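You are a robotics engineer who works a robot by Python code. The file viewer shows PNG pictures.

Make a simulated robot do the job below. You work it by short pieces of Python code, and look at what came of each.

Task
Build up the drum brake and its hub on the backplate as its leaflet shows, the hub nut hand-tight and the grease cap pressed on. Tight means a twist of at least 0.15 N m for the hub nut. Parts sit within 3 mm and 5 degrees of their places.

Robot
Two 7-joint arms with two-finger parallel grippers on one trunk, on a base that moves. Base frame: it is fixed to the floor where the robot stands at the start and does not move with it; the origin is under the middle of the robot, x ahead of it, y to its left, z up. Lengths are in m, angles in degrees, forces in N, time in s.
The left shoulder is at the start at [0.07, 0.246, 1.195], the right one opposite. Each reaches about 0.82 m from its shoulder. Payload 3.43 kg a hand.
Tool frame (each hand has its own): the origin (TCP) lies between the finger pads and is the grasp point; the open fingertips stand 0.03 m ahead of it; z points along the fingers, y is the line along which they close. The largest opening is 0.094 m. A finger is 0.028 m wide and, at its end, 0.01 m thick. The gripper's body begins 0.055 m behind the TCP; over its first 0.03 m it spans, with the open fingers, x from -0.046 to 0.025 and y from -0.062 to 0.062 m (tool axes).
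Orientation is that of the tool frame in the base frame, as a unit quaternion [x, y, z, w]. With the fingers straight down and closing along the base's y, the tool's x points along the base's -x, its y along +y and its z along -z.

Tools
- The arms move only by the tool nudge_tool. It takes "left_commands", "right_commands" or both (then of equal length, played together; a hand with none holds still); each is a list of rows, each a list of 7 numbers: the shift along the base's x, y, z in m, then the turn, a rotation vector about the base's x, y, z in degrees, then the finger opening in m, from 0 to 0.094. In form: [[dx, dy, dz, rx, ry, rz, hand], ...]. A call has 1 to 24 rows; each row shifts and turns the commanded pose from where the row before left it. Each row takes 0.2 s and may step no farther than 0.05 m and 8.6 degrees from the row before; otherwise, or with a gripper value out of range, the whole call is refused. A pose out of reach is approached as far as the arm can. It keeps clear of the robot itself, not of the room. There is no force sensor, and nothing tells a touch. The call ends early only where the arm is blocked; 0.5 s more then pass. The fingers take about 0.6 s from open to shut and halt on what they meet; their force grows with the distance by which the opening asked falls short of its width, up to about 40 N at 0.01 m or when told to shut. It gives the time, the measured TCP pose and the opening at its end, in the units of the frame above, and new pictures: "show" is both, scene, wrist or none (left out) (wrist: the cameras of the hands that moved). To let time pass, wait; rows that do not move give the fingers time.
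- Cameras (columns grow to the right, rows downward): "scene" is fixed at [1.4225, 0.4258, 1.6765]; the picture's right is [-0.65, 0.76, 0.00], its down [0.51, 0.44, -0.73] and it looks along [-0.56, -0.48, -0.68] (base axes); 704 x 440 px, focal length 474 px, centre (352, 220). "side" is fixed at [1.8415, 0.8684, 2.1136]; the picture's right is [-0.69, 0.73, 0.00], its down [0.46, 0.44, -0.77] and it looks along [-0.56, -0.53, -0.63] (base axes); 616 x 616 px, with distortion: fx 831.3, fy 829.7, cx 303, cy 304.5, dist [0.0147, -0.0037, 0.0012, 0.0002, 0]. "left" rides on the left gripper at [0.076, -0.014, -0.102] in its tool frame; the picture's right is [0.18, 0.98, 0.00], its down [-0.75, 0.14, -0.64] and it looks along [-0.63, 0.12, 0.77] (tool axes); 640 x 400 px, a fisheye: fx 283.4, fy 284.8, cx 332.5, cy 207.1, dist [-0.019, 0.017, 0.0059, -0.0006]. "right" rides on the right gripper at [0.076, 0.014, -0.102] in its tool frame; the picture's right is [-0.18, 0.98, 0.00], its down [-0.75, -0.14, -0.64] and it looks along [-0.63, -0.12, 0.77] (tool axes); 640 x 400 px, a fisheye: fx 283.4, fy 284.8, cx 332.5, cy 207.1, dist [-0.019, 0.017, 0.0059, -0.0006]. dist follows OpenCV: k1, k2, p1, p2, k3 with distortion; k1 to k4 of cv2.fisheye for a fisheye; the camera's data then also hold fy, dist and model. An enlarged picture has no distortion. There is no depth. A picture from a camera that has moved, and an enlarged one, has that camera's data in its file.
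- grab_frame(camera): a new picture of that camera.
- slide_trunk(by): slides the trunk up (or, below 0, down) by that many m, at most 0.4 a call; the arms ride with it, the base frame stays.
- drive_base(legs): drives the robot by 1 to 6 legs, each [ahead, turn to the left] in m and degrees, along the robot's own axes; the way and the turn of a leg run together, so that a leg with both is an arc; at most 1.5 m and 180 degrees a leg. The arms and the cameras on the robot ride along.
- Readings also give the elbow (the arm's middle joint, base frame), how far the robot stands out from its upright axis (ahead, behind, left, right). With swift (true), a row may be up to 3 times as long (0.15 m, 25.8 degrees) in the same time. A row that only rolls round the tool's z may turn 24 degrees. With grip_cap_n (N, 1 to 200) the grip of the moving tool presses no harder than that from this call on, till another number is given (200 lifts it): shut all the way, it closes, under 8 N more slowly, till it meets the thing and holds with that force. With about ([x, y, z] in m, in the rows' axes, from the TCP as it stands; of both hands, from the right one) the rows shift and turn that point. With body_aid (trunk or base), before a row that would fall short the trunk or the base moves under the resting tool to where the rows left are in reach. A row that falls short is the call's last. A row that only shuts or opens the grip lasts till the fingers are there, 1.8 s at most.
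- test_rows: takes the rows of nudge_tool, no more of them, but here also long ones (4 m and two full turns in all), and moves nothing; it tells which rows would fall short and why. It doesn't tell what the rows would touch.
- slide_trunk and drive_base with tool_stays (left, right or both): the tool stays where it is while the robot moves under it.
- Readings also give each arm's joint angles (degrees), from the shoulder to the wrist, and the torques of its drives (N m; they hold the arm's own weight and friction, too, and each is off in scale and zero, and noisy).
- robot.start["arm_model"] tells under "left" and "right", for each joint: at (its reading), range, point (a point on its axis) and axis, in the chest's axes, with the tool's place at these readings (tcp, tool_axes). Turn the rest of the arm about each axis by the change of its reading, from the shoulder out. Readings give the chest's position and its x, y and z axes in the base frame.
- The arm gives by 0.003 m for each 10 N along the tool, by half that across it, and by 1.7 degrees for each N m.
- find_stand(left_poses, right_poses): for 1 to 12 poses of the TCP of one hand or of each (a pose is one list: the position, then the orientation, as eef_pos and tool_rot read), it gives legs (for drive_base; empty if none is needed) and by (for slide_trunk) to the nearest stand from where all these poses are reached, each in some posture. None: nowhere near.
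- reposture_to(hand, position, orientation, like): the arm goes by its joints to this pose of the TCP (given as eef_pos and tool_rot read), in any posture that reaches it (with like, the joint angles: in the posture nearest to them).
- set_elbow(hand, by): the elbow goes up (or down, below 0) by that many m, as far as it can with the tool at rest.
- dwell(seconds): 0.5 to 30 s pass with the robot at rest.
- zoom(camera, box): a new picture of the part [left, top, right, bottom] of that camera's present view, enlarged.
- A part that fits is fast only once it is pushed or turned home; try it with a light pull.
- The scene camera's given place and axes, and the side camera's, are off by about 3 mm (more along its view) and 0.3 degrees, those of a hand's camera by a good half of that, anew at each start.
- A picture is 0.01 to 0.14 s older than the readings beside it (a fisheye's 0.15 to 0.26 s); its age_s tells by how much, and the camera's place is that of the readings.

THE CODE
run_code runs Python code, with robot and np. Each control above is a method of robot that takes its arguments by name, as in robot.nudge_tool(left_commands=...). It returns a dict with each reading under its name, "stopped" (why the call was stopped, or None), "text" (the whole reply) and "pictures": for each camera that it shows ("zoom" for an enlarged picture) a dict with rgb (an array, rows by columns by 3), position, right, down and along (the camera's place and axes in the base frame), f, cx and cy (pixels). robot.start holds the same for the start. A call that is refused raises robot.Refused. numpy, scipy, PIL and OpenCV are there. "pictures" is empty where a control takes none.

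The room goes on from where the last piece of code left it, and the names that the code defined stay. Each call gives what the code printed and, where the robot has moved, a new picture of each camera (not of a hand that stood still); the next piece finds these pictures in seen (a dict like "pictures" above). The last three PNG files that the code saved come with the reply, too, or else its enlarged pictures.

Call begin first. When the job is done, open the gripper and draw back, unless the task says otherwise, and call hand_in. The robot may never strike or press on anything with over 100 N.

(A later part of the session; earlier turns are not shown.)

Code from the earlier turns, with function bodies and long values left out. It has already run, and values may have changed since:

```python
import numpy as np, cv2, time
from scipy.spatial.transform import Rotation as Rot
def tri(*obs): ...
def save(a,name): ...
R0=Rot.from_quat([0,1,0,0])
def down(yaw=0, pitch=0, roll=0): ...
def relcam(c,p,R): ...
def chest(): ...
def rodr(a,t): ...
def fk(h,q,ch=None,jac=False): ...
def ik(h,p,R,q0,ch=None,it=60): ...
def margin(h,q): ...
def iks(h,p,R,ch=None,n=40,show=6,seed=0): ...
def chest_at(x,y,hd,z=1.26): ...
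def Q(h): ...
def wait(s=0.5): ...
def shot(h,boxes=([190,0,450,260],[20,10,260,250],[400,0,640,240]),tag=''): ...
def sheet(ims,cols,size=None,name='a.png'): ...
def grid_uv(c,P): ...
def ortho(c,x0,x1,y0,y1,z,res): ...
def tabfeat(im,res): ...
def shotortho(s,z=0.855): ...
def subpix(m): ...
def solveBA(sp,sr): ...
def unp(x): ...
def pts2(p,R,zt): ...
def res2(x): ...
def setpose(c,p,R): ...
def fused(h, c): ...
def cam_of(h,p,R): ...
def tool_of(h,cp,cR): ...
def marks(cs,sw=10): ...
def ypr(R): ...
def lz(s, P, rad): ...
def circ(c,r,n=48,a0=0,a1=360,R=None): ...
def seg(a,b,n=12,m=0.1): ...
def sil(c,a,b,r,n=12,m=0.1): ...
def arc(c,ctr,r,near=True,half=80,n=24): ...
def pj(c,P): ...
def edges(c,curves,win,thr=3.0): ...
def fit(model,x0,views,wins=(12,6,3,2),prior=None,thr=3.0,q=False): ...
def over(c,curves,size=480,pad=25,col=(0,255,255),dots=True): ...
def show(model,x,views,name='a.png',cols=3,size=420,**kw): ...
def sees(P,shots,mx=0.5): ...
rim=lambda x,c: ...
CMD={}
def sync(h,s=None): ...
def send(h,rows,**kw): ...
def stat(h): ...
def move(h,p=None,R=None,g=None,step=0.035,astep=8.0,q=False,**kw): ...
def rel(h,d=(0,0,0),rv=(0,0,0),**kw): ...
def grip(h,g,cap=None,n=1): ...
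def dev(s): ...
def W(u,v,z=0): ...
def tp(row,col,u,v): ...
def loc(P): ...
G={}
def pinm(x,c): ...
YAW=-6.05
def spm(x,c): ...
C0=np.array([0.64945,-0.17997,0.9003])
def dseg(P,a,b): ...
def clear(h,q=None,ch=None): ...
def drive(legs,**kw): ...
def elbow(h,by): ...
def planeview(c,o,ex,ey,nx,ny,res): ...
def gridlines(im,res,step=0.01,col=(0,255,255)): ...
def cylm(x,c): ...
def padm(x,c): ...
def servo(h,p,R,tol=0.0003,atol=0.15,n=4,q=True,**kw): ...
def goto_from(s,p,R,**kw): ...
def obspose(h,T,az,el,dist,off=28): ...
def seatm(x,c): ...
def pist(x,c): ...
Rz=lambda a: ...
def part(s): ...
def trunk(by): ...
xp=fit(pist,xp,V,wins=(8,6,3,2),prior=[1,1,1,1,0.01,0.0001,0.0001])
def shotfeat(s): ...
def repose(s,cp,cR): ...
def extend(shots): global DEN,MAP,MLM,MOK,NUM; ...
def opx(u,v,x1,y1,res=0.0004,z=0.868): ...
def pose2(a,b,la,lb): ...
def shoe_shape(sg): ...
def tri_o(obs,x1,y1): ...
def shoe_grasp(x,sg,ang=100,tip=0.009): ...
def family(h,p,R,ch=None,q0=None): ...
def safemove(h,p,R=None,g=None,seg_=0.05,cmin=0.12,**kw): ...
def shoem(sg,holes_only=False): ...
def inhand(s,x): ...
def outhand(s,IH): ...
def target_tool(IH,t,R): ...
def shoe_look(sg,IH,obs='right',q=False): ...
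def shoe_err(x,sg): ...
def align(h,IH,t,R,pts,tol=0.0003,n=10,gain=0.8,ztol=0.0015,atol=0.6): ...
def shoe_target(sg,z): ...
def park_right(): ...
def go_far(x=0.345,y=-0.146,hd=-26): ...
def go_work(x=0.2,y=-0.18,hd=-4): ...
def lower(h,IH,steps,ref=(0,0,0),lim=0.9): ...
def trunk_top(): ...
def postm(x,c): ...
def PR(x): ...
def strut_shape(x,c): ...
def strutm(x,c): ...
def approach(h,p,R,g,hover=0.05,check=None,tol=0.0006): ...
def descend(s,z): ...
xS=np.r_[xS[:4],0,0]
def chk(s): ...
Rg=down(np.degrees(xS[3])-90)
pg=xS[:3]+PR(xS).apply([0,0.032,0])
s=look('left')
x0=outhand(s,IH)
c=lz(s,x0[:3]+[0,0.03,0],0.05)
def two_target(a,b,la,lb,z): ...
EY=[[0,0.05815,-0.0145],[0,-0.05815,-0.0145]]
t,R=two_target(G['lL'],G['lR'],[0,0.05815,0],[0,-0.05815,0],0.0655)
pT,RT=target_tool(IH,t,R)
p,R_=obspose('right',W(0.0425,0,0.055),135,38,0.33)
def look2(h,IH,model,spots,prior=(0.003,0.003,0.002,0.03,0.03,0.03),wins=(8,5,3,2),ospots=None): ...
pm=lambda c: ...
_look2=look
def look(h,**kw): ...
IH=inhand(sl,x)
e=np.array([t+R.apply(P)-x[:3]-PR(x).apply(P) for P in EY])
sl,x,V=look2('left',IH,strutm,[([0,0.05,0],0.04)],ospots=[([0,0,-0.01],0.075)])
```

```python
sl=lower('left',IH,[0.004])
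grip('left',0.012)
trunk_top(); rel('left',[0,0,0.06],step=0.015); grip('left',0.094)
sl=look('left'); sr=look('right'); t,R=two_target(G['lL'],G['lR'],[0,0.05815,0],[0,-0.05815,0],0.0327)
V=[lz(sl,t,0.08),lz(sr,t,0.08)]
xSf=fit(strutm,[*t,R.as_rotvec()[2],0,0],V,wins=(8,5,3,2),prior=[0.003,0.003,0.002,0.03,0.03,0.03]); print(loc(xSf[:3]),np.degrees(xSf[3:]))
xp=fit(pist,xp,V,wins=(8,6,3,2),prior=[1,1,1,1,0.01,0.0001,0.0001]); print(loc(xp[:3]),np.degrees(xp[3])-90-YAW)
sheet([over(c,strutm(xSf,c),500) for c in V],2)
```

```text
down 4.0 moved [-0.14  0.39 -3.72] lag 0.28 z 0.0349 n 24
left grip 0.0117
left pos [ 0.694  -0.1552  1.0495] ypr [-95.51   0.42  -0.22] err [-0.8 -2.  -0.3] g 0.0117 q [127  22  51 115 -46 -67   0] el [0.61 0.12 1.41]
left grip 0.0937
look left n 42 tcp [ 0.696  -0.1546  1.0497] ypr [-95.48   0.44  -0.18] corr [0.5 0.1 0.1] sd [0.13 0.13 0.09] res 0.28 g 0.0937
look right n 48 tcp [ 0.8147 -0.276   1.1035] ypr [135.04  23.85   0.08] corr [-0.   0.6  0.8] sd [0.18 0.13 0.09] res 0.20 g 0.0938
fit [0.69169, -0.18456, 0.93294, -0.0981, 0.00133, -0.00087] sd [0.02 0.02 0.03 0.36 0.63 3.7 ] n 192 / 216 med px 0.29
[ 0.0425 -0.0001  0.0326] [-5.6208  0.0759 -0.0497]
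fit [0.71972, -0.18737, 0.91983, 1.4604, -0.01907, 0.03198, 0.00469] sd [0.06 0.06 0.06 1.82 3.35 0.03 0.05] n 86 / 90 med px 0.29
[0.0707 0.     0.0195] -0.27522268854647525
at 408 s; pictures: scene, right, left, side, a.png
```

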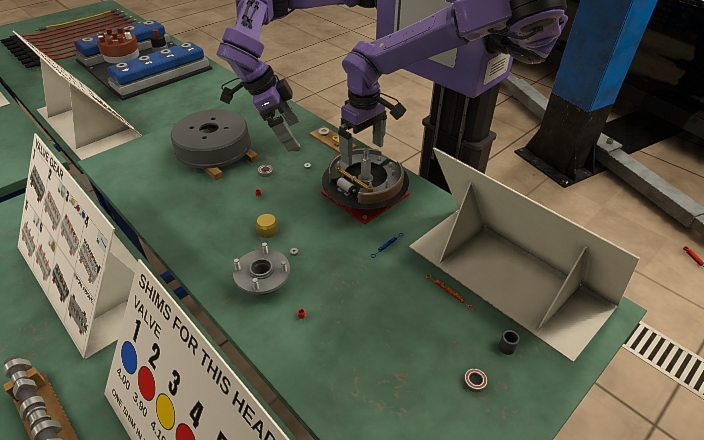

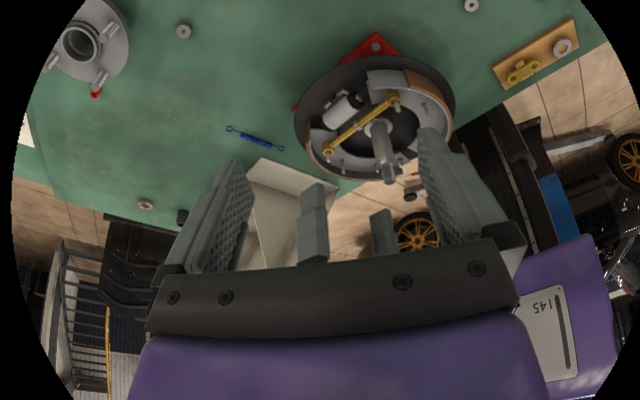

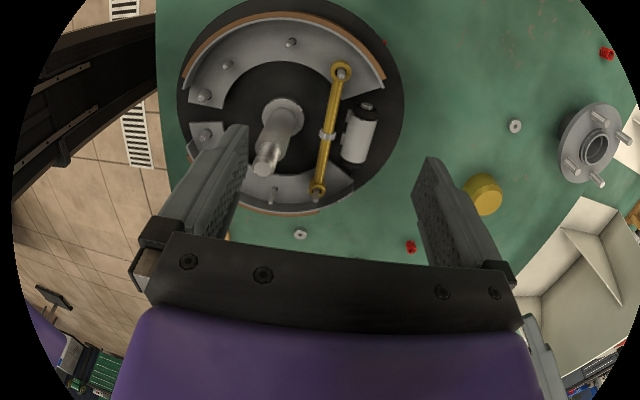

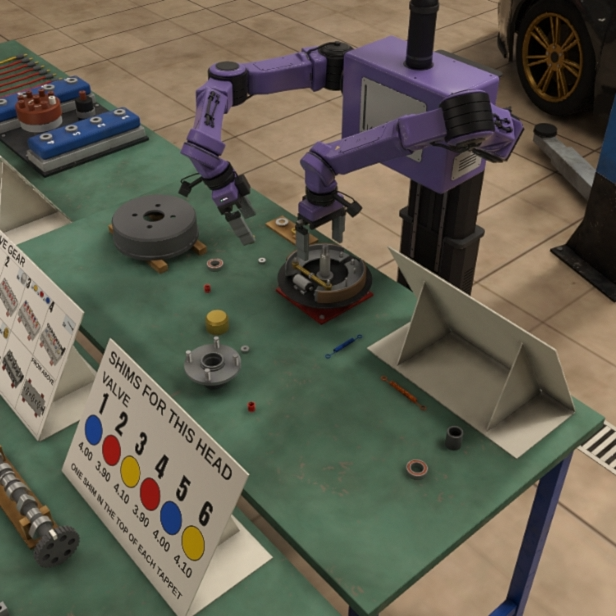

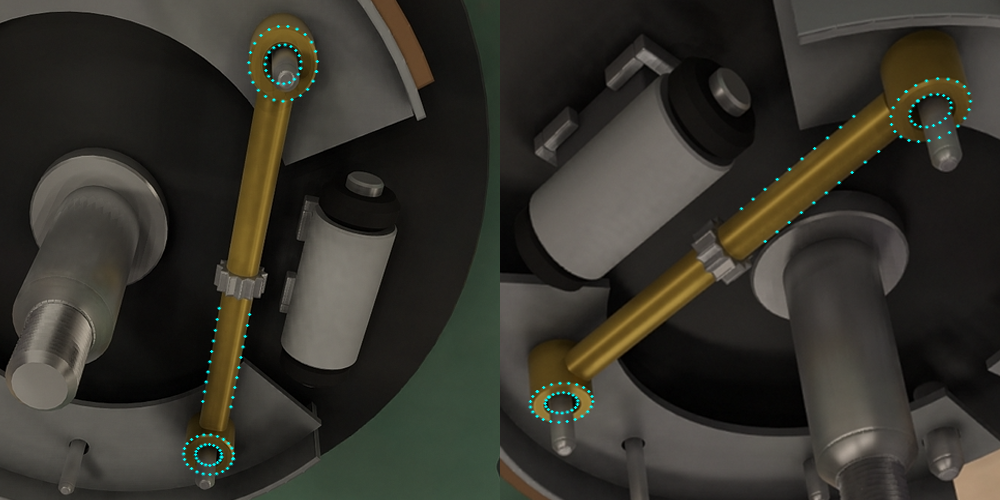

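```python
move('left',[0.72,-0.12,1.20],down(-80,0)); move('right',[0.76,-0.40,1.14],down(100,8))
drive([[-0.11,0]]); stat('left'); stat('right')
LK=np.array([0.523,-0.389,0.875]); WA=np.array([0.515,-0.465,0.875]); SL=[]
for p,R in [([0.56,-0.42,1.04],down(130,10)),([0.525,-0.41,0.99],down(84,5)),([0.50,-0.42,0.98],down(20,20))]:
    move('right',p,R); s=look('right'); s['lk']=lz(s,LK,0.045); s['wa']=lz(s,WA,0.03); SL.append(s)
sheet([s[k] for k in ('lk','wa') for s in SL],3,(420,420))
```

```text
left pos [ 0.7182 -0.1189  1.1999] ypr [-79.86   0.06  -0.25] err [-1.8  1.1 -0.1] g 0.0937 q [144  29  53 109 -21 -89   8] el [0.55 0.16 1.46]
right pos [ 0.7627 -0.4003  1.1406] ypr [99.84  8.39  0.01] err [ 2.7 -0.3  0.6] g 0.0938 q [ 106   50   82  102  -39 -105  -19] el [ 0.52 -0.66  1.31]
drive None [0.1723, -0.1785, -3.9] chest [0.1727, -0.1794, 1.2561]
left pos [ 0.6086 -0.1099  1.1991] ypr [-79.86  -0.03  -0.32] err [0.7 0.  0.1] g 0.0937 q [144  29  53 109 -21 -89   8] el [0.44 0.17 1.46]
right pos [ 0.6523 -0.3917  1.1396] ypr [100.     8.31   0.09] err [ 0.2  0.4 -0.5] g 0.0938 q [ 106   50   82  102  -39 -105  -19] el [ 0.41 -0.65  1.31]
right pos [ 0.5563 -0.4205  1.0394] ypr [130.4    9.9   -0.36] err [-3.7 -0.5 -0.6] g 0.0938 q [ 93  66  82 122 -52 -99 -49] el [ 0.35 -0.69  1.26]
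look right n 39 tcp [ 0.5571 -0.4207  1.0385] ypr [130.21   9.87  -0.17] corr [ 0.1 -0.1 -0.7] sd [0.15 0.13 0.06] res 0.23 g 0.0938
right pos [ 0.5265 -0.4075  0.9916] ypr [83.83  5.11  0.03] err [1.5 2.5 1.6] g 0.0938 q [ 93  68  72 132 -71 -88   2] el [ 0.34 -0.69  1.25]
look right n 38 tcp [ 0.5255 -0.4092  0.9911] ypr [83.85  5.09  0.08] corr [-0.8 -0.6  1. ] sd [0.1  0.12 0.08] res 0.24 g 0.0938
right pos [ 0.5089 -0.4191  0.9824] ypr [33.8  16.91 -1.3 ] err [8.9 0.9 2.4] g 0.0938 q [ 92  81  67 144 -96 -75  52] el [ 0.28 -0.72  1.24]
look right n 47 tcp [ 0.5076 -0.4181  0.9827] ypr [33.87 16.85 -1.29] corr [-0.7  1.1 -0.2] sd [0.08 0.09 0.1 ] res 0.33 g 0.0938
at 419 s; pictures: scene, right, left, side, a.png
```

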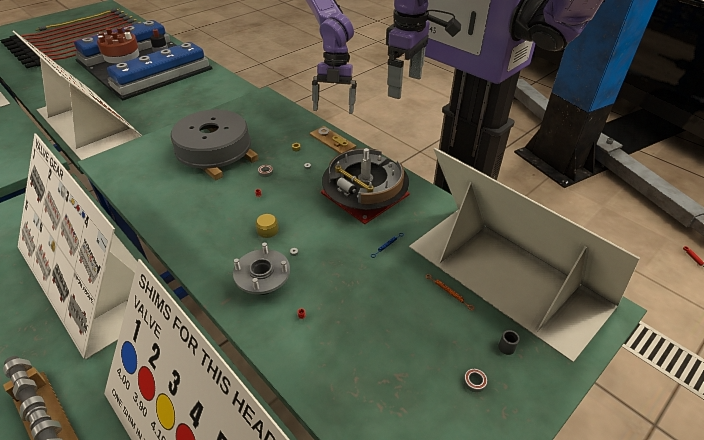

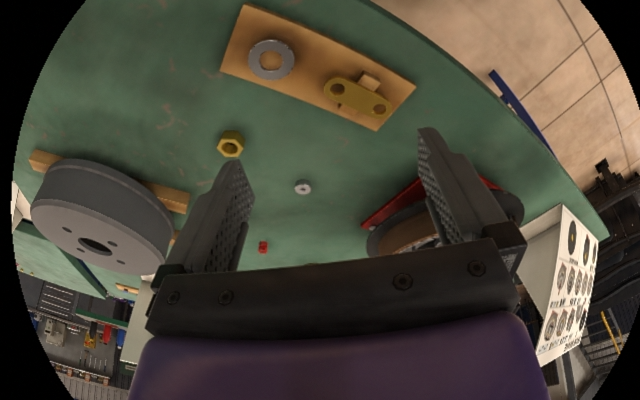

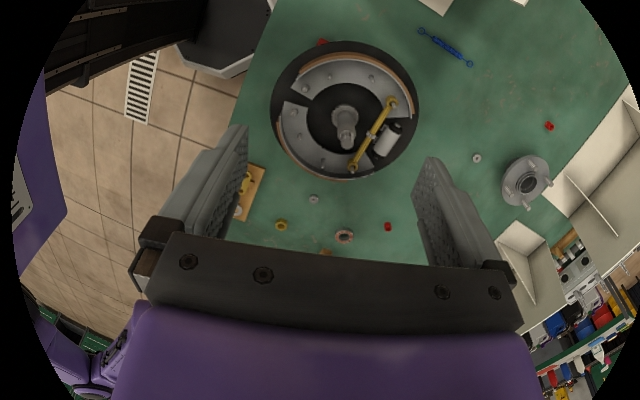

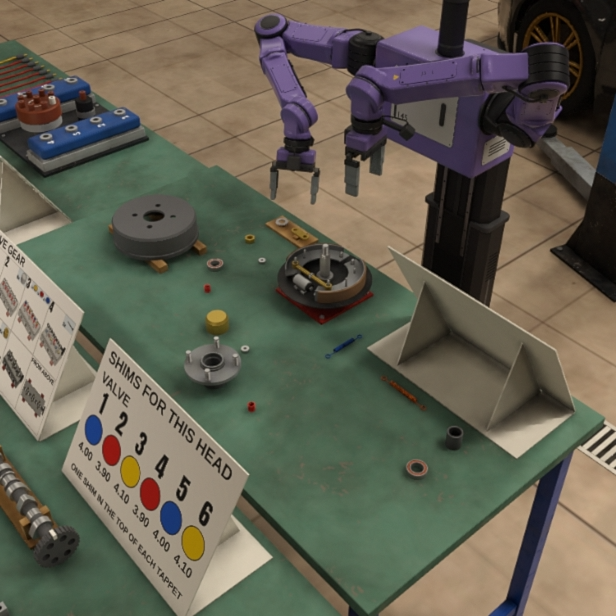

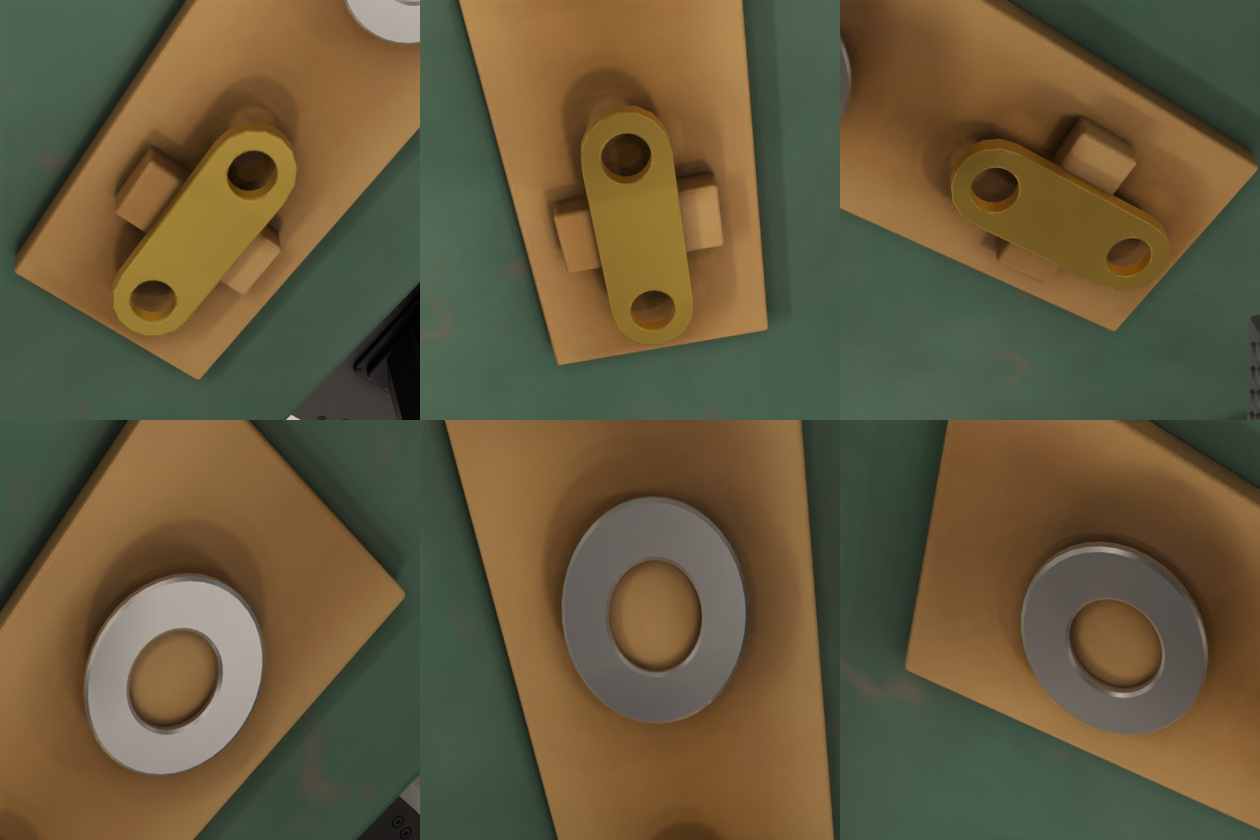

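```python
k=640/420; VL=[s['lk'] for s in SL]; VW=[s['wa'] for s in SL]
def T3(V,pts,row=0): return tri(*[(c,((u-420*i)*k,(v-420*row)*k)) for i,(c,(u,v)) in enumerate(zip(V,pts))])
a,e=T3(VL,[(153,298),(652,310),(1128,257)]); b,e2=T3(VL,[(252,173),(626,158),(995,190)]); print(a,e,b,e2)
print('block',T3(VL,[(244,293),(722,245),(1135,165)]),T3(VL,[(279,246),(717,180),(1089,135)]))
print('board',T3(VL,[(199,378),(767,328),(1255,170)]))
def link_shape(x,c):
    R=Rot.from_euler('z',x[3]); f=lambda P:R.apply(P)+np.array(x[:3]); L=[]
    for sg in (1,-1): L+=[f(circ([0,sg*x[4],0],x[5],24)),f(circ([0,sg*x[4],0],x[6],16,90-sg*90+5,270-sg*90-5)),f(seg([sg*x[6],-x[4],0],[sg*x[6],x[4],0],12))]
    return L
xL=fit(link_shape,pose2(a,b,np.array([0,0.02,0]),np.array([0,-0.02,0]))+[0.02,0.0058,0.0105],VL,wins=(6,4,3,2),thr=2)
w0,e=T3(VW,[(174,678),(655,614),(1116,643)],1)
ringm=lambda x,c:[circ(x[:3],x[3],30),circ(x[:3],x[4],36)]
xW=fit(ringm,[*w0,0.009,0.0165],VW,wins=(12,6,3,2))
sheet([over(c,link_shape(xL,c)+[P-[0,0,0.004] for P in link_shape(xL,c)[1:3]],420) for c in VL]+[over(c,ringm(xW,c),420) for c in VW],3)
```

```text
[ 0.5237 -0.3635  0.8703] [0.0004 0.0002 0.0002] [ 0.5193 -0.4033  0.8703] [0.0003 0.     0.0003]
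block (array([ 0.5028, -0.3741,  0.867 ]), array([0.0005, 0.0002, 0.0003])) (array([ 0.501 , -0.3882,  0.8645]), array([0.0005, 0.0011, 0.0015]))
board (array([ 0.4962, -0.3415,  0.859 ]), array([0.0002, 0.0002, 0.0002]))
fit [0.52144, -0.38325, 0.87053, -0.10702, 0.02002, 0.00574, 0.01045] sd [0.01 0.01 0.02 0.45 0.01 0.01 0.01] n 310 / 312 med px 0.35
fit [0.51336, -0.458, 0.86906, 0.00847, 0.01704] sd [0.01 0.01 0.02 0.01 0.01] n 194 / 198 med px 0.32
at 419 s; pictures: a.png
```

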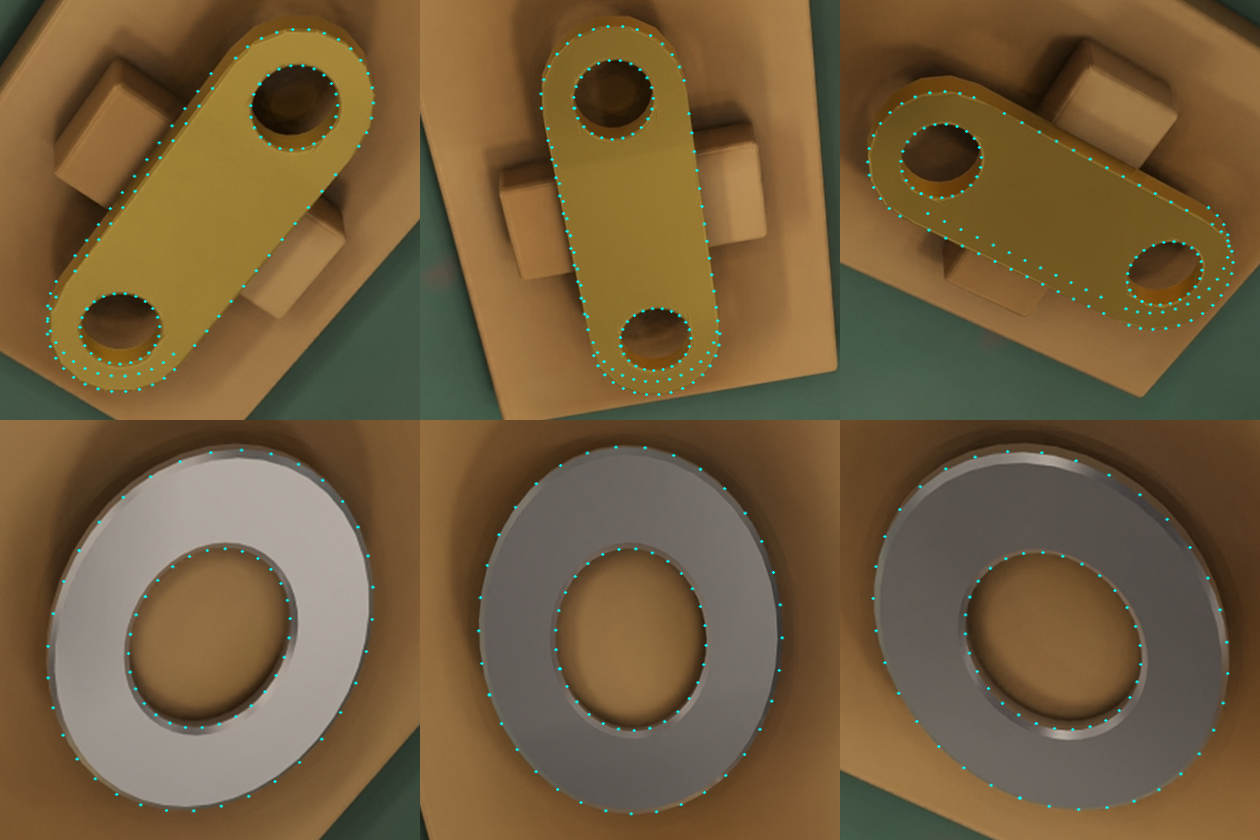

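```python
def linkm(x,c):
    R=PR(x); f=lambda P:R.apply(P)+np.array(x[:3]); L=[]
    for sg in (1,-1): L+=[f(circ([0,sg*0.02,0],0.00574,24)),f(circ([0,sg*0.02,0],0.01045,16,90-sg*90+20,270-sg*90-20))]
    return L
xL=np.r_[xL[:4],0,0]
def mkchk(model,x_,rad):
    def chk(s):
        c=lz(s,x_[:3],rad); x=fit(model,x_,[c],wins=(10,5,2),prior=[1,1,0.0002,1,0.001,0.001],q=True,thr=2); print('  part shift',((x-x_)*1000).round(2)); show(model,x,[c],size=400)
        E=edges(c,model(x,c),2,2); ok=E[2].mean(); print('  edge share %.2f'%ok)
        assert np.abs(x-x_)[:2].max()<0.0015 and ok>0.4
    return chk
Rg=down(np.degrees(xL[3])+90); pg=np.array([xL[0],xL[1],0.8665+0.0285])
move('right',[0.53,-0.40,0.98],down(70,0))
s=approach('right',pg,Rg,0.029,check=mkchk(linkm,xL,0.04))
I0=(np.zeros(3),Rot.identity())
s=descend(s,pg[2]+0.003); print((pg-s['p'])*1000)
s=lower('right',I0,[0.001]*5,lim=0.5); print(s['p'],ypr(s['R']))
save(lz(s,xL[:3],0.04),'a.png')
```

```text
right pos [ 0.5321 -0.3996  0.9826] ypr [69.8  -0.23 -0.12] err [2.1 0.4 2.6] g 0.0938 q [ 93  62  71 130 -72 -92  23] el [ 0.37 -0.68  1.26]
right pos [ 0.5223 -0.3827  0.9473] ypr [83.68  0.17 -0.15] err [0.9 0.5 2.3] g 0.029 q [ 86  58  71 129 -80 -88  12] el [ 0.38 -0.67  1.23]
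look right n 37 tcp [ 0.5218 -0.3832  0.9472] ypr [83.72  0.04 -0.22] corr [-0.4 -0.   0.3] sd [0.07 0.1  0.08] res 0.30 g 0.029
  part shift [-0.12 -0.09  0.17  0.71  0.32 -0.04]
  edge share 1.00
  servo n 28 err mm [ 0.63 -0.23  0.96] deg [-0.    0.21  0.18]
  servo n 29 err mm [-0.74  0.92 -0.5 ] deg [-0.05 -0.36 -0.25]
  servo n 28 err mm [-0.11  0.11  0.86] deg [-0.05  0.19  0.17]
  servo n 29 err mm [-0.29  0.19 -0.1 ] deg [-0.06  0.2   0.16]
  part shift [-0.07 -0.15  0.23  0.52  0.5  -0.04]
  edge share 1.00
[-0.432   0.1351 -2.368 ]
  down 1.0 moved [ 0.12 -0.06 -1.2 ] lag -0.20 z -0.0042 n 19
  down 2.0 moved [ 0.32 -0.07 -1.26] lag 0.74 z -0.0042 n 19
  contact
[ 0.5223 -0.3834  0.8961] [84.2  -0.28  0.14]
at 433 s; pictures: scene, right, left, side, a.png
```

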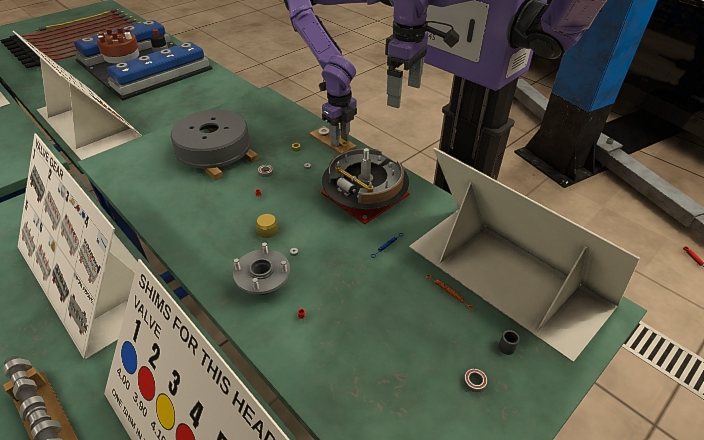

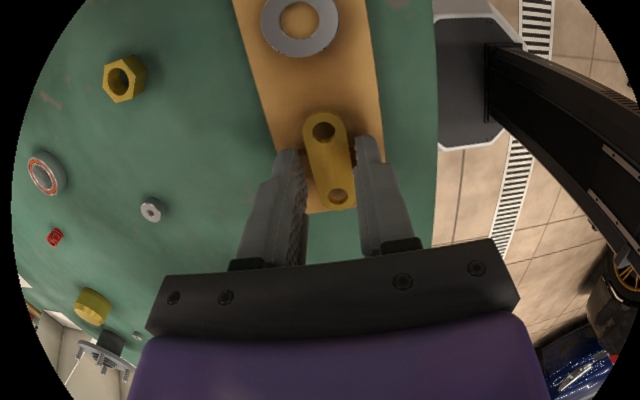

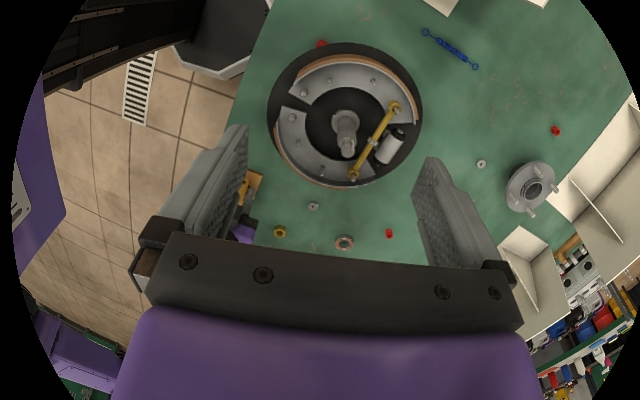

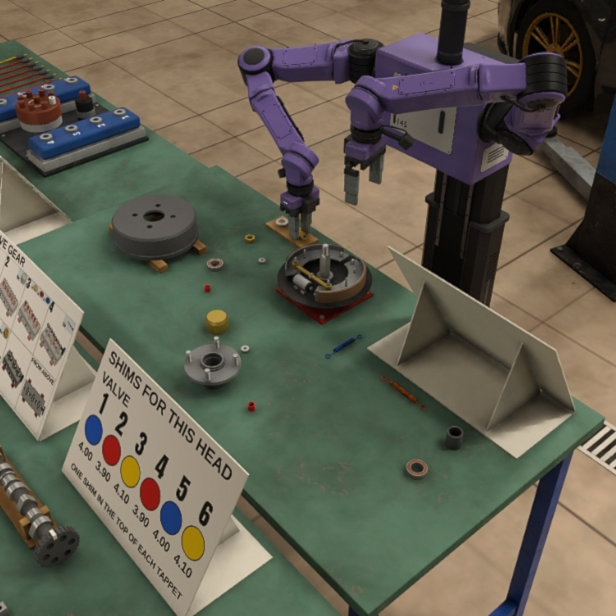

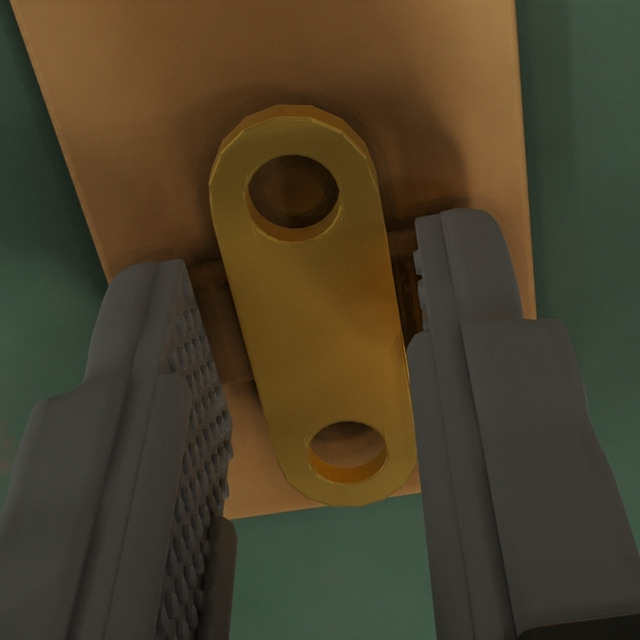

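```python
TIP=0.0297
trunk(0.0011); s=look('right'); IH=inhand(s,xL)
grip('right',0.0,cap=20)
trunk_top()
s=look('right'); x0=outhand(s,IH); c=lz(s,x0[:3],0.04)
x=fit(linkm,x0,[c],wins=(10,6,4,2),prior=[0.003,0.003,0.0005,0.02,0.02,0.02],thr=2); print((x-x0)*1000); show(linkm,x,[c],size=500,pad=60)
```

```text
look right n 19 tcp [ 0.5222 -0.3834  0.8961] ypr [84.21 -0.27  0.16] corr [-0.1 -0.3 -0. ] sd [0.07 0.1  0.1 ] res 0.35 g 0.029
right grip 0.0204
look right n 32 tcp [ 0.5215 -0.3838  0.9197] ypr [84.2  -0.27  0.17] corr [0.1 0.2 0.5] sd [0.06 0.1  0.08] res 0.26 g 0.0203
fit [0.52129, -0.38399, 0.894, -0.10232, -0.00685, 0.00671] sd [0.05 0.12 0.24 1.07 3.34 6.82] n 67 / 80 med px 0.32
[ 0.5947 -0.4281 -0.1177  4.7264 -6.9903  6.5089]
at 437 s; pictures: scene, right, left, side, a.png
```

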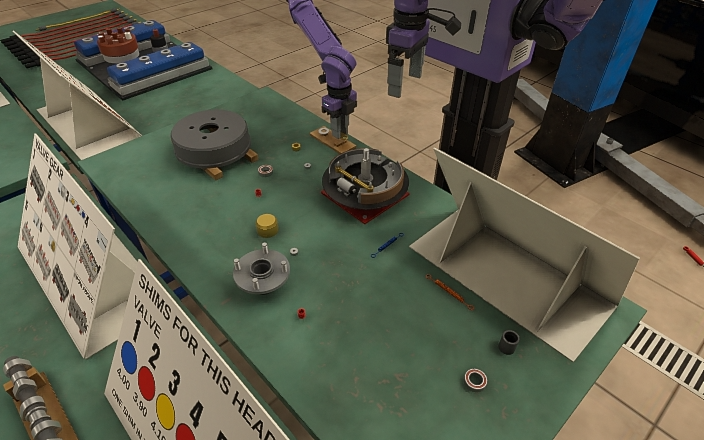

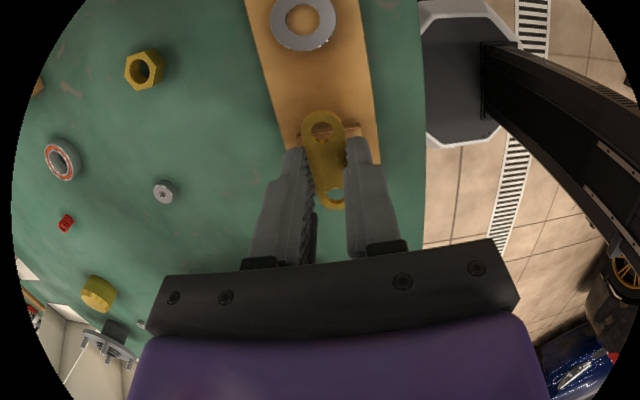

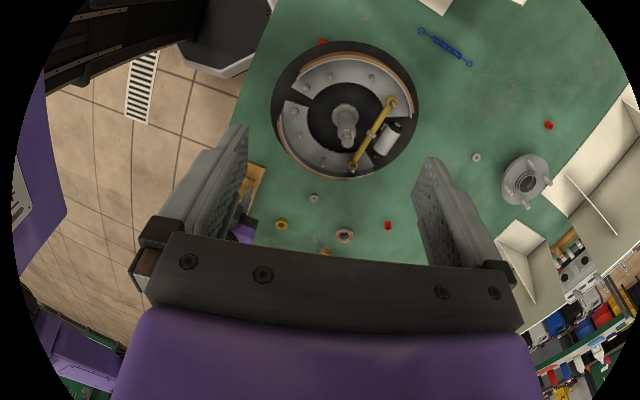

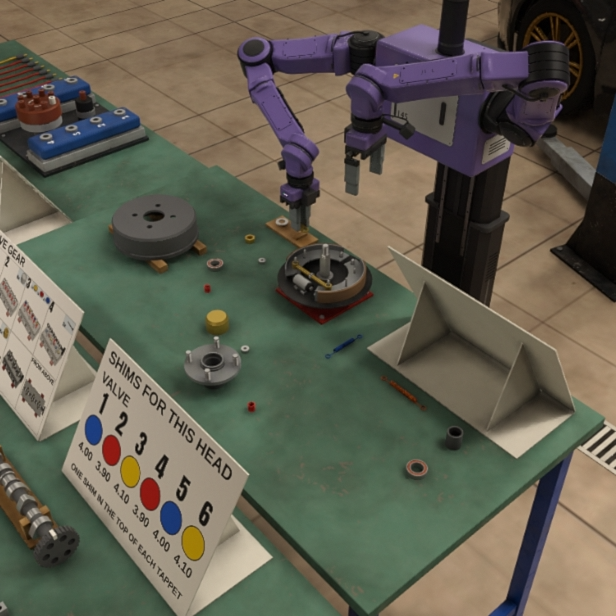

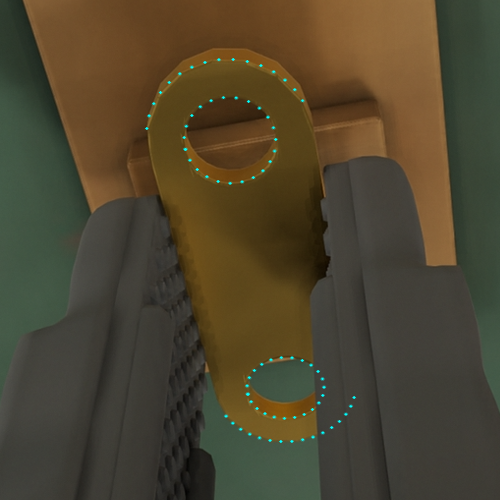

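```python
IH=inhand(s,x)
move('left',[0.62,0.06,1.27],down(-90,0)); print(clear('left'))
LH=[[0,0.02,-0.004],[0,-0.02,-0.004]]
t,R=two_target(G['aL'],G['aR'],[0,0.02,0],[0,-0.02,0],0.040); pT,RT=target_tool(IH,t,R); print(pT,ypr(RT))
rel('right',[0,0,0.085],step=0.02); move('right',[pT[0]-0.01,pT[1],1.005],RT,step=0.025); s=look('right'); goto_from(s,pT+[0,0,0.004],RT,step=0.01)
sr,x,V=look2('right',IH,linkm,[([0,0,0],0.04)],prior=(0.002,0.002,0.0005,0.02,0.02,0.02),wins=(6,4,2))
IH=inhand(sr,x)
sr=align('right',IH,t,R,LH,tol=0.0004)
V=[lz(sr,t,0.04)]; x=outhand(sr,IH); sheet([over(c,linkm(x,c)+[circ(G[k][:3],G[k][3],12) for k in ('aL','aR')],500,pad=60) for c in V],1)
```

```text
left pos [0.6177 0.06   1.268 ] ypr [-90.     0.32   0.16] err [-2.3  0.  -2. ] g 0.0937 q [ 157   54   45  109  -16 -114   -7] el [0.36 0.28 1.42]
[0.451 0.352 0.172]
[ 0.5777 -0.1724  0.966 ] [84.    0.16 -0.18]
right pos [ 0.522  -0.382   1.0041] ypr [84.32 -0.25  0.23] err [ 0.5  1.8 -0.6] g 0.0203 q [ 96  60  72 132 -67 -94  13] el [ 0.38 -0.68  1.26]
right pos [ 0.5691 -0.1703  1.0032] ypr [83.68  0.49  0.03] err [ 1.4  2.1 -1.8] g 0.0203 q [ 95  14  76 104 -61 -91  28] el [ 0.5  -0.49  1.27]
look right n 21 tcp [ 0.5681 -0.1699  1.0035] ypr [83.7   0.38  0.05] corr [0.6 0.9 0.4] sd [0.12 0.15 0.12] res 0.33 g 0.0203
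right pos [ 0.578  -0.173   0.9711] ypr [84.25  0.27 -0.55] err [ 0.3 -0.6  1.1] g 0.0203 q [ 92  14  73 101 -67 -87  24] el [ 0.51 -0.49  1.26]
look right n 18 tcp [ 0.5775 -0.1737  0.9712] ypr [84.25  0.3  -0.57] corr [0.1 1.  0.1] sd [0.09 0.14 0.11] res 0.22 g 0.0203
look left n 0 tcp [0.6167 0.0586 1.2671] ypr [-90.     0.16   0.15] corr [0. 0. 0.] sd [1. 1. 1.] res 0.00 g 0.0937
fit [0.57727, -0.17357, 0.94537, -0.07995, 0.00271, -0.05982] sd [0.02 0.02 0.03 1.   1.67 7.07] n 105 / 160 med px 0.45
  vs predicted [ -0.37   0.17  -0.12  21.49   1.05 -52.74] tilt [ 0.16 -3.43]
  align n 18 max 1.34 [ 0.28  1.13 -5.24] [-0.11  3.44 -1.48]
  align n 16 max 0.77 [ 0.2  -0.69 -2.95] [ 0.03  0.47 -0.32]
  align n 16 max 0.75 [-0.23  0.66  1.35] [ 0.02  0.47 -0.31]
  align n 14 max 0.65 [-0.29  0.51  0.67] [-0.01 -0.24 -0.32]
  align n 14 max 0.73 [0.59 0.21 0.29] [ 0.01 -0.23 -0.31]
  align n 14 max 0.71 [-0.2  -0.65  0.51] [ 0.01 -0.22 -0.32]
  align n 13 max 0.37 [ 0.26 -0.06  0.68] [-0.01 -0.24 -0.3 ]
at 455 s; pictures: scene, right, left, side, a.png
```

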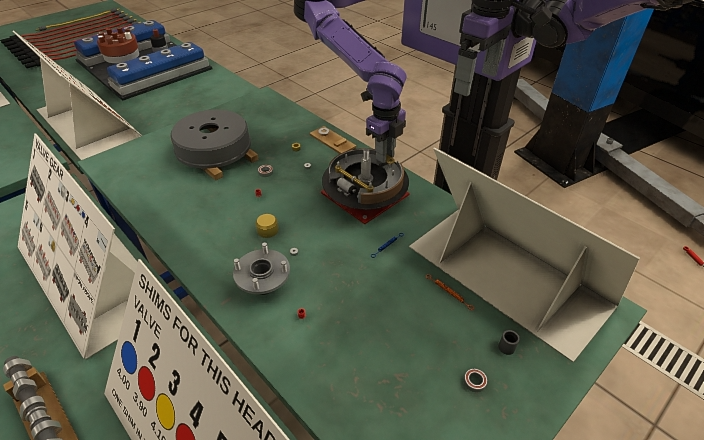

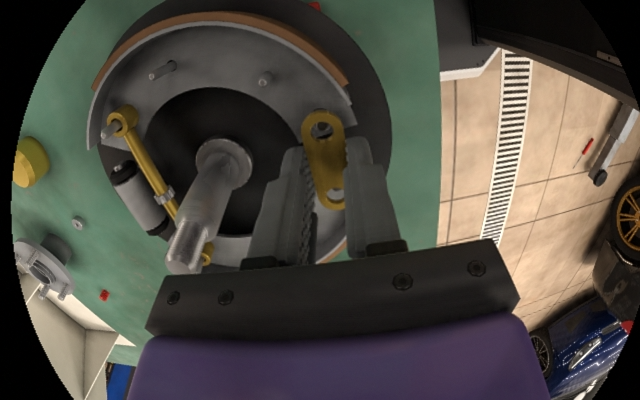

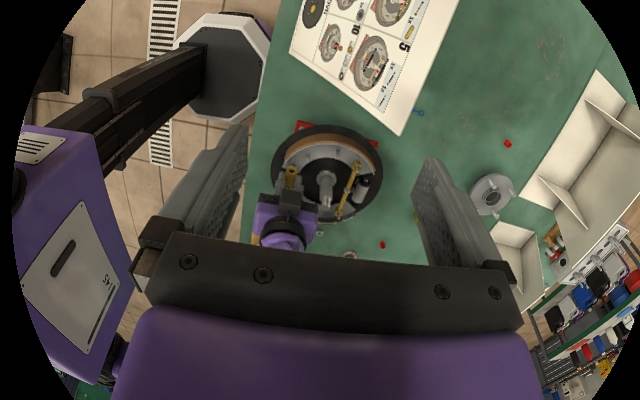

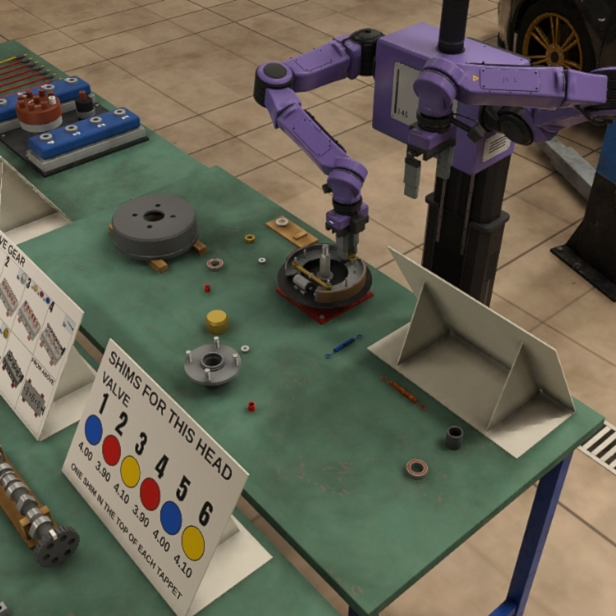

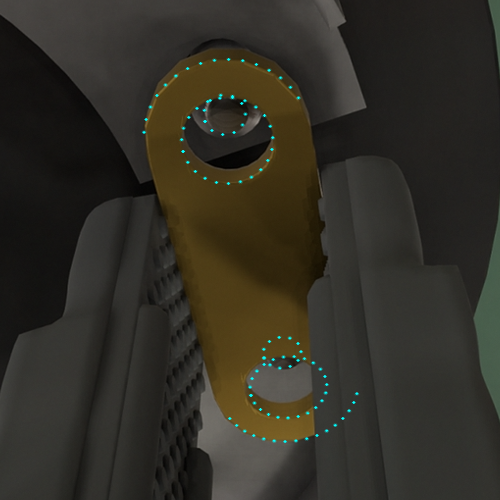

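```python
IHl=(np.array([0,0,0.0257]),None)
R_l=sr['R']*R0.inv()*Rz(-90)
x0=outhand(sr,(np.array([-0.0003,0,0.0257]),sr['R'].inv()*R_l))
x=fit(linkm,x0,V,wins=(8,5,3,2),prior=[0.002,0.002,0.0003,0.02,0.008,0.008],thr=2); IH=inhand(sr,x); print(IH[0],np.degrees(x[3:]-x0[3:]))
sr=align('right',IH,t,R,LH,tol=0.0004)
x=outhand(sr,IH); e=np.array([t+R.apply(P)-x[:3]-PR(x).apply(P) for P in LH]); print(e*1000)
if np.abs(e[:,:2]).max()<0.0006:
    sr=lower('right',IH,[0.006,0.004,0.004,0.003])
c=lz(sr,outhand(sr,IH)[:3],0.04); x=fit(linkm,outhand(sr,IH),[c],wins=(8,5,3,2),prior=[0.002,0.002,0.001,0.02,0.02,0.02],thr=2); print(loc(x[:3])); save(c,'a.png')
```

```text
fit [0.57788, -0.17249, 0.9396, -0.12081, 0.00069, 0.05465] sd [0.03 0.1  0.19 0.94 2.75 5.21] n 69 / 80 med px 0.29
[0.     0.     0.0258] [ 0.0189 -0.1101  0.0623]
  align n 13 max 0.42 [0.12 0.   0.64] [-0.01 -3.14  0.85]
  align n 15 max 0.32 [ 0.23 -0.09 -0.49] [-0.23 -0.62  0.23]
  align n 14 max 0.21 [ 0.06 -0.14 -0.33] [ 0.15 -0.32  0.24]
[[-0.0197 -0.1302 -0.2686]
 [ 0.1464 -0.1485 -0.3992]]
  down 6.0 moved [ 0.3  -0.47 -6.6 ] lag -0.60 z 0.0335 n 15
  down 10.0 moved [  0.21  -0.31 -10.32] lag -0.32 z 0.0298 n 14
  down 14.0 moved [  0.17  -0.35 -13.74] lag 0.26 z 0.0264 n 13
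  down 17.0 moved [  0.1   -0.21 -17.08] lag -0.08 z 0.0230 n 13
fit [0.57802, -0.17216, 0.92303, -0.11143, 0.00404, 0.01806] sd [0.05 0.13 0.27 1.17 3.61 7.81] n 61 / 80 med px 0.34
[-0.0719  0.0002  0.0227]
at 464 s; pictures: scene, right, left, side, a.png
```

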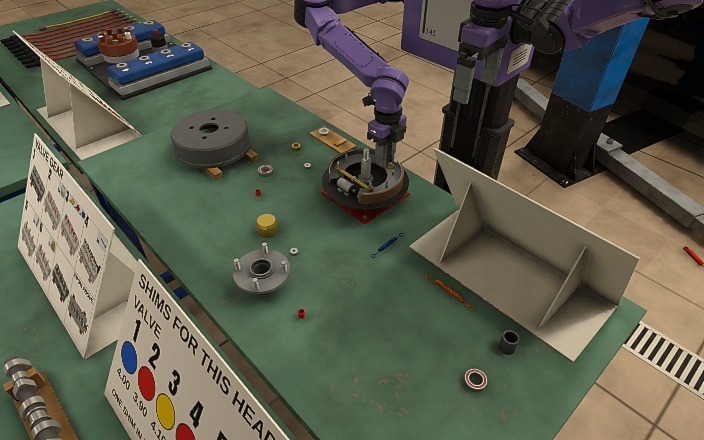

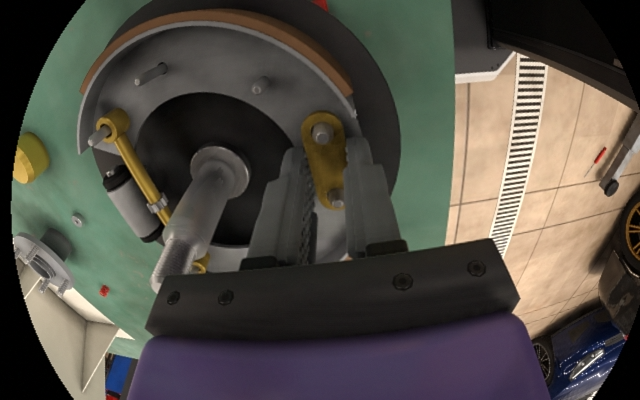

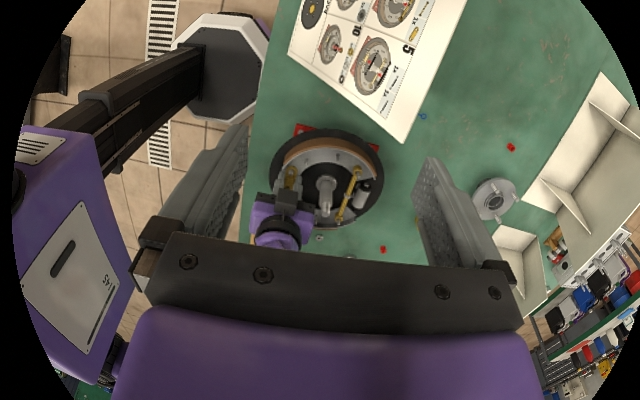

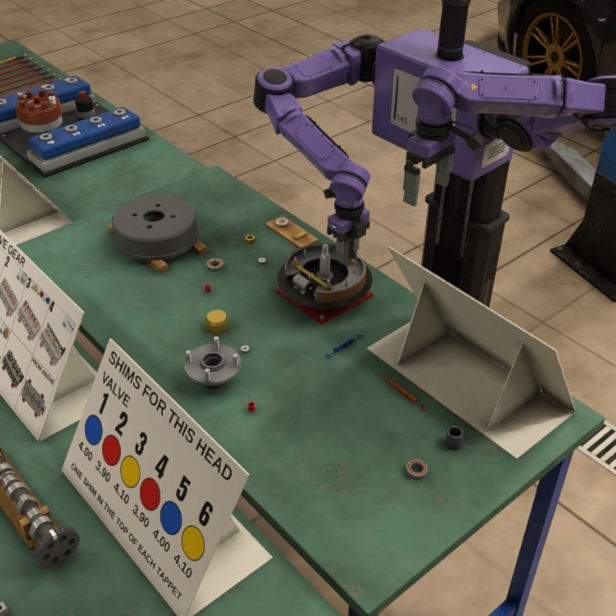

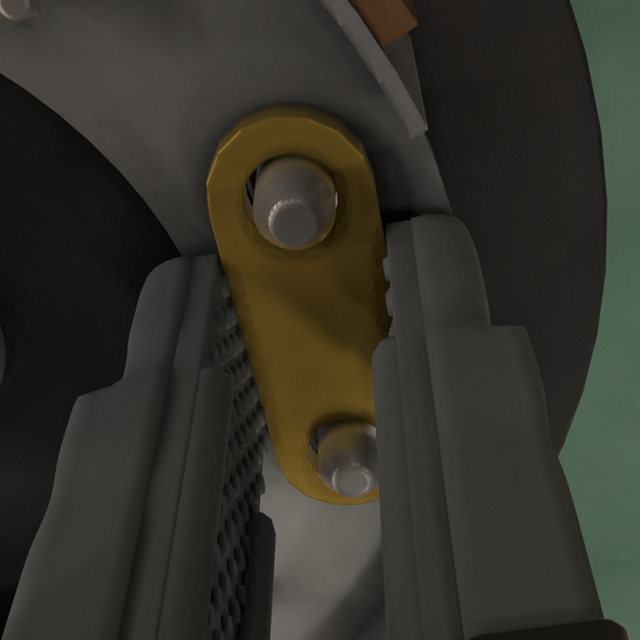

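```python
grip('right',0.027); trunk_top(); rel('right',[0,0,0.07],step=0.015); grip('right',0.094)
s=look('right'); t,R=two_target(G['aL'],G['aR'],[0,0.02,0],[0,-0.02,0],0.022); c0=lz(s,t,0.045)
xLf=fit(linkm,[*t,R.as_rotvec()[2],0,0],[c0],wins=(8,5,3,2),prior=[0.002,0.002,0.002,0.02,0.02,0.02],thr=2); print(loc(xLf[:3]),np.degrees(xLf[3:]))
move('right',[0.62,-0.36,1.16],down(80,0))
drive([[0.145,0],[0,39]]); stat('left'); stat('right')
BL=np.array([0.762,-0.022,0.856]); ORG=np.array([0.785,0.17,0.856])
move('right',[0.82,-0.10,1.12],down(130,0)); print(clear('right'))
move('right',[0.80,-0.07,1.04],down(150,8)); print(clear('right'))
s=look('right'); s['b']=lz(s,BL,0.07); s['o']=lz(s,ORG,0.08); SP=[s]
sheet([c0,s['b'],s['o']],3,(420,420))
```

```text
right grip 0.0269
right pos [ 0.5782 -0.1724  1.0325] ypr [83.68  0.07  0.25] err [ 0.1 -0.1  0.4] g 0.0269 q [ 99  15  77 102 -56 -93  26] el [ 0.51 -0.49  1.29]
right grip 0.0937
look right n 19 tcp [ 0.5784 -0.1721  1.0336] ypr [83.7   0.02  0.17] corr [-0.1 -0.2  0.5] sd [0.16 0.2  0.14] res 0.33 g 0.0937
fit [0.57795, -0.17208, 0.92343, -0.1131, -0.01028, 0.02637] sd [0.05 0.13 0.43 1.1  5.91 9.41] n 76 / 80 med px 0.43
[-0.0719  0.0003  0.0231] [-6.4804 -0.5889  1.5111]
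right pos [ 0.6196 -0.3637  1.1601] ypr [80.02  0.1  -0.24] err [-0.4 -3.7  0.1] g 0.0937 q [ 113   46   80  109  -37 -111   14] el [ 0.42 -0.63  1.34]
drive None [0.3133, -0.1877, 34.0] chest [0.3121, -0.1895, 1.2541]
left pos [0.5168 0.2738 1.2656] ypr [-51.7    0.05   0.15] err [ 0.7 -0.2  0. ] g 0.0937 q [ 157   54   45  109  -16 -114   -7] el [0.18 0.29 1.42]
right pos [ 0.7806 -0.0562  1.1595] ypr [118.31   0.06  -0.1 ] err [ 0.1  0.  -0.5] g 0.0937 q [ 113   46   80  109  -37 -111   13] el [ 0.78 -0.39  1.34]
right pos [ 0.821  -0.0977  1.1216] ypr [130.1    0.41  -0.06] err [1.  2.3 1.6] g 0.0937 q [ 107   55   80  110  -44 -109   -6] el [ 0.79 -0.44  1.3 ]
[0.431 0.263 0.174]
right pos [ 0.8005 -0.0655  1.0389] ypr [150.16   7.87  -0.16] err [ 0.5  4.5 -1.1] g 0.0937 q [ 92  52  84 108 -54 -98 -31] el [ 0.79 -0.41  1.26]
[0.42  0.199 0.148]
look right n 61 tcp [ 0.8007 -0.0666  1.0399] ypr [150.03   7.93  -0.2 ] corr [0.8 0.  0.6] sd [0.11 0.08 0.05] res 0.28 g 0.0937
at 477 s; pictures: scene, right, left, side, a.png
```

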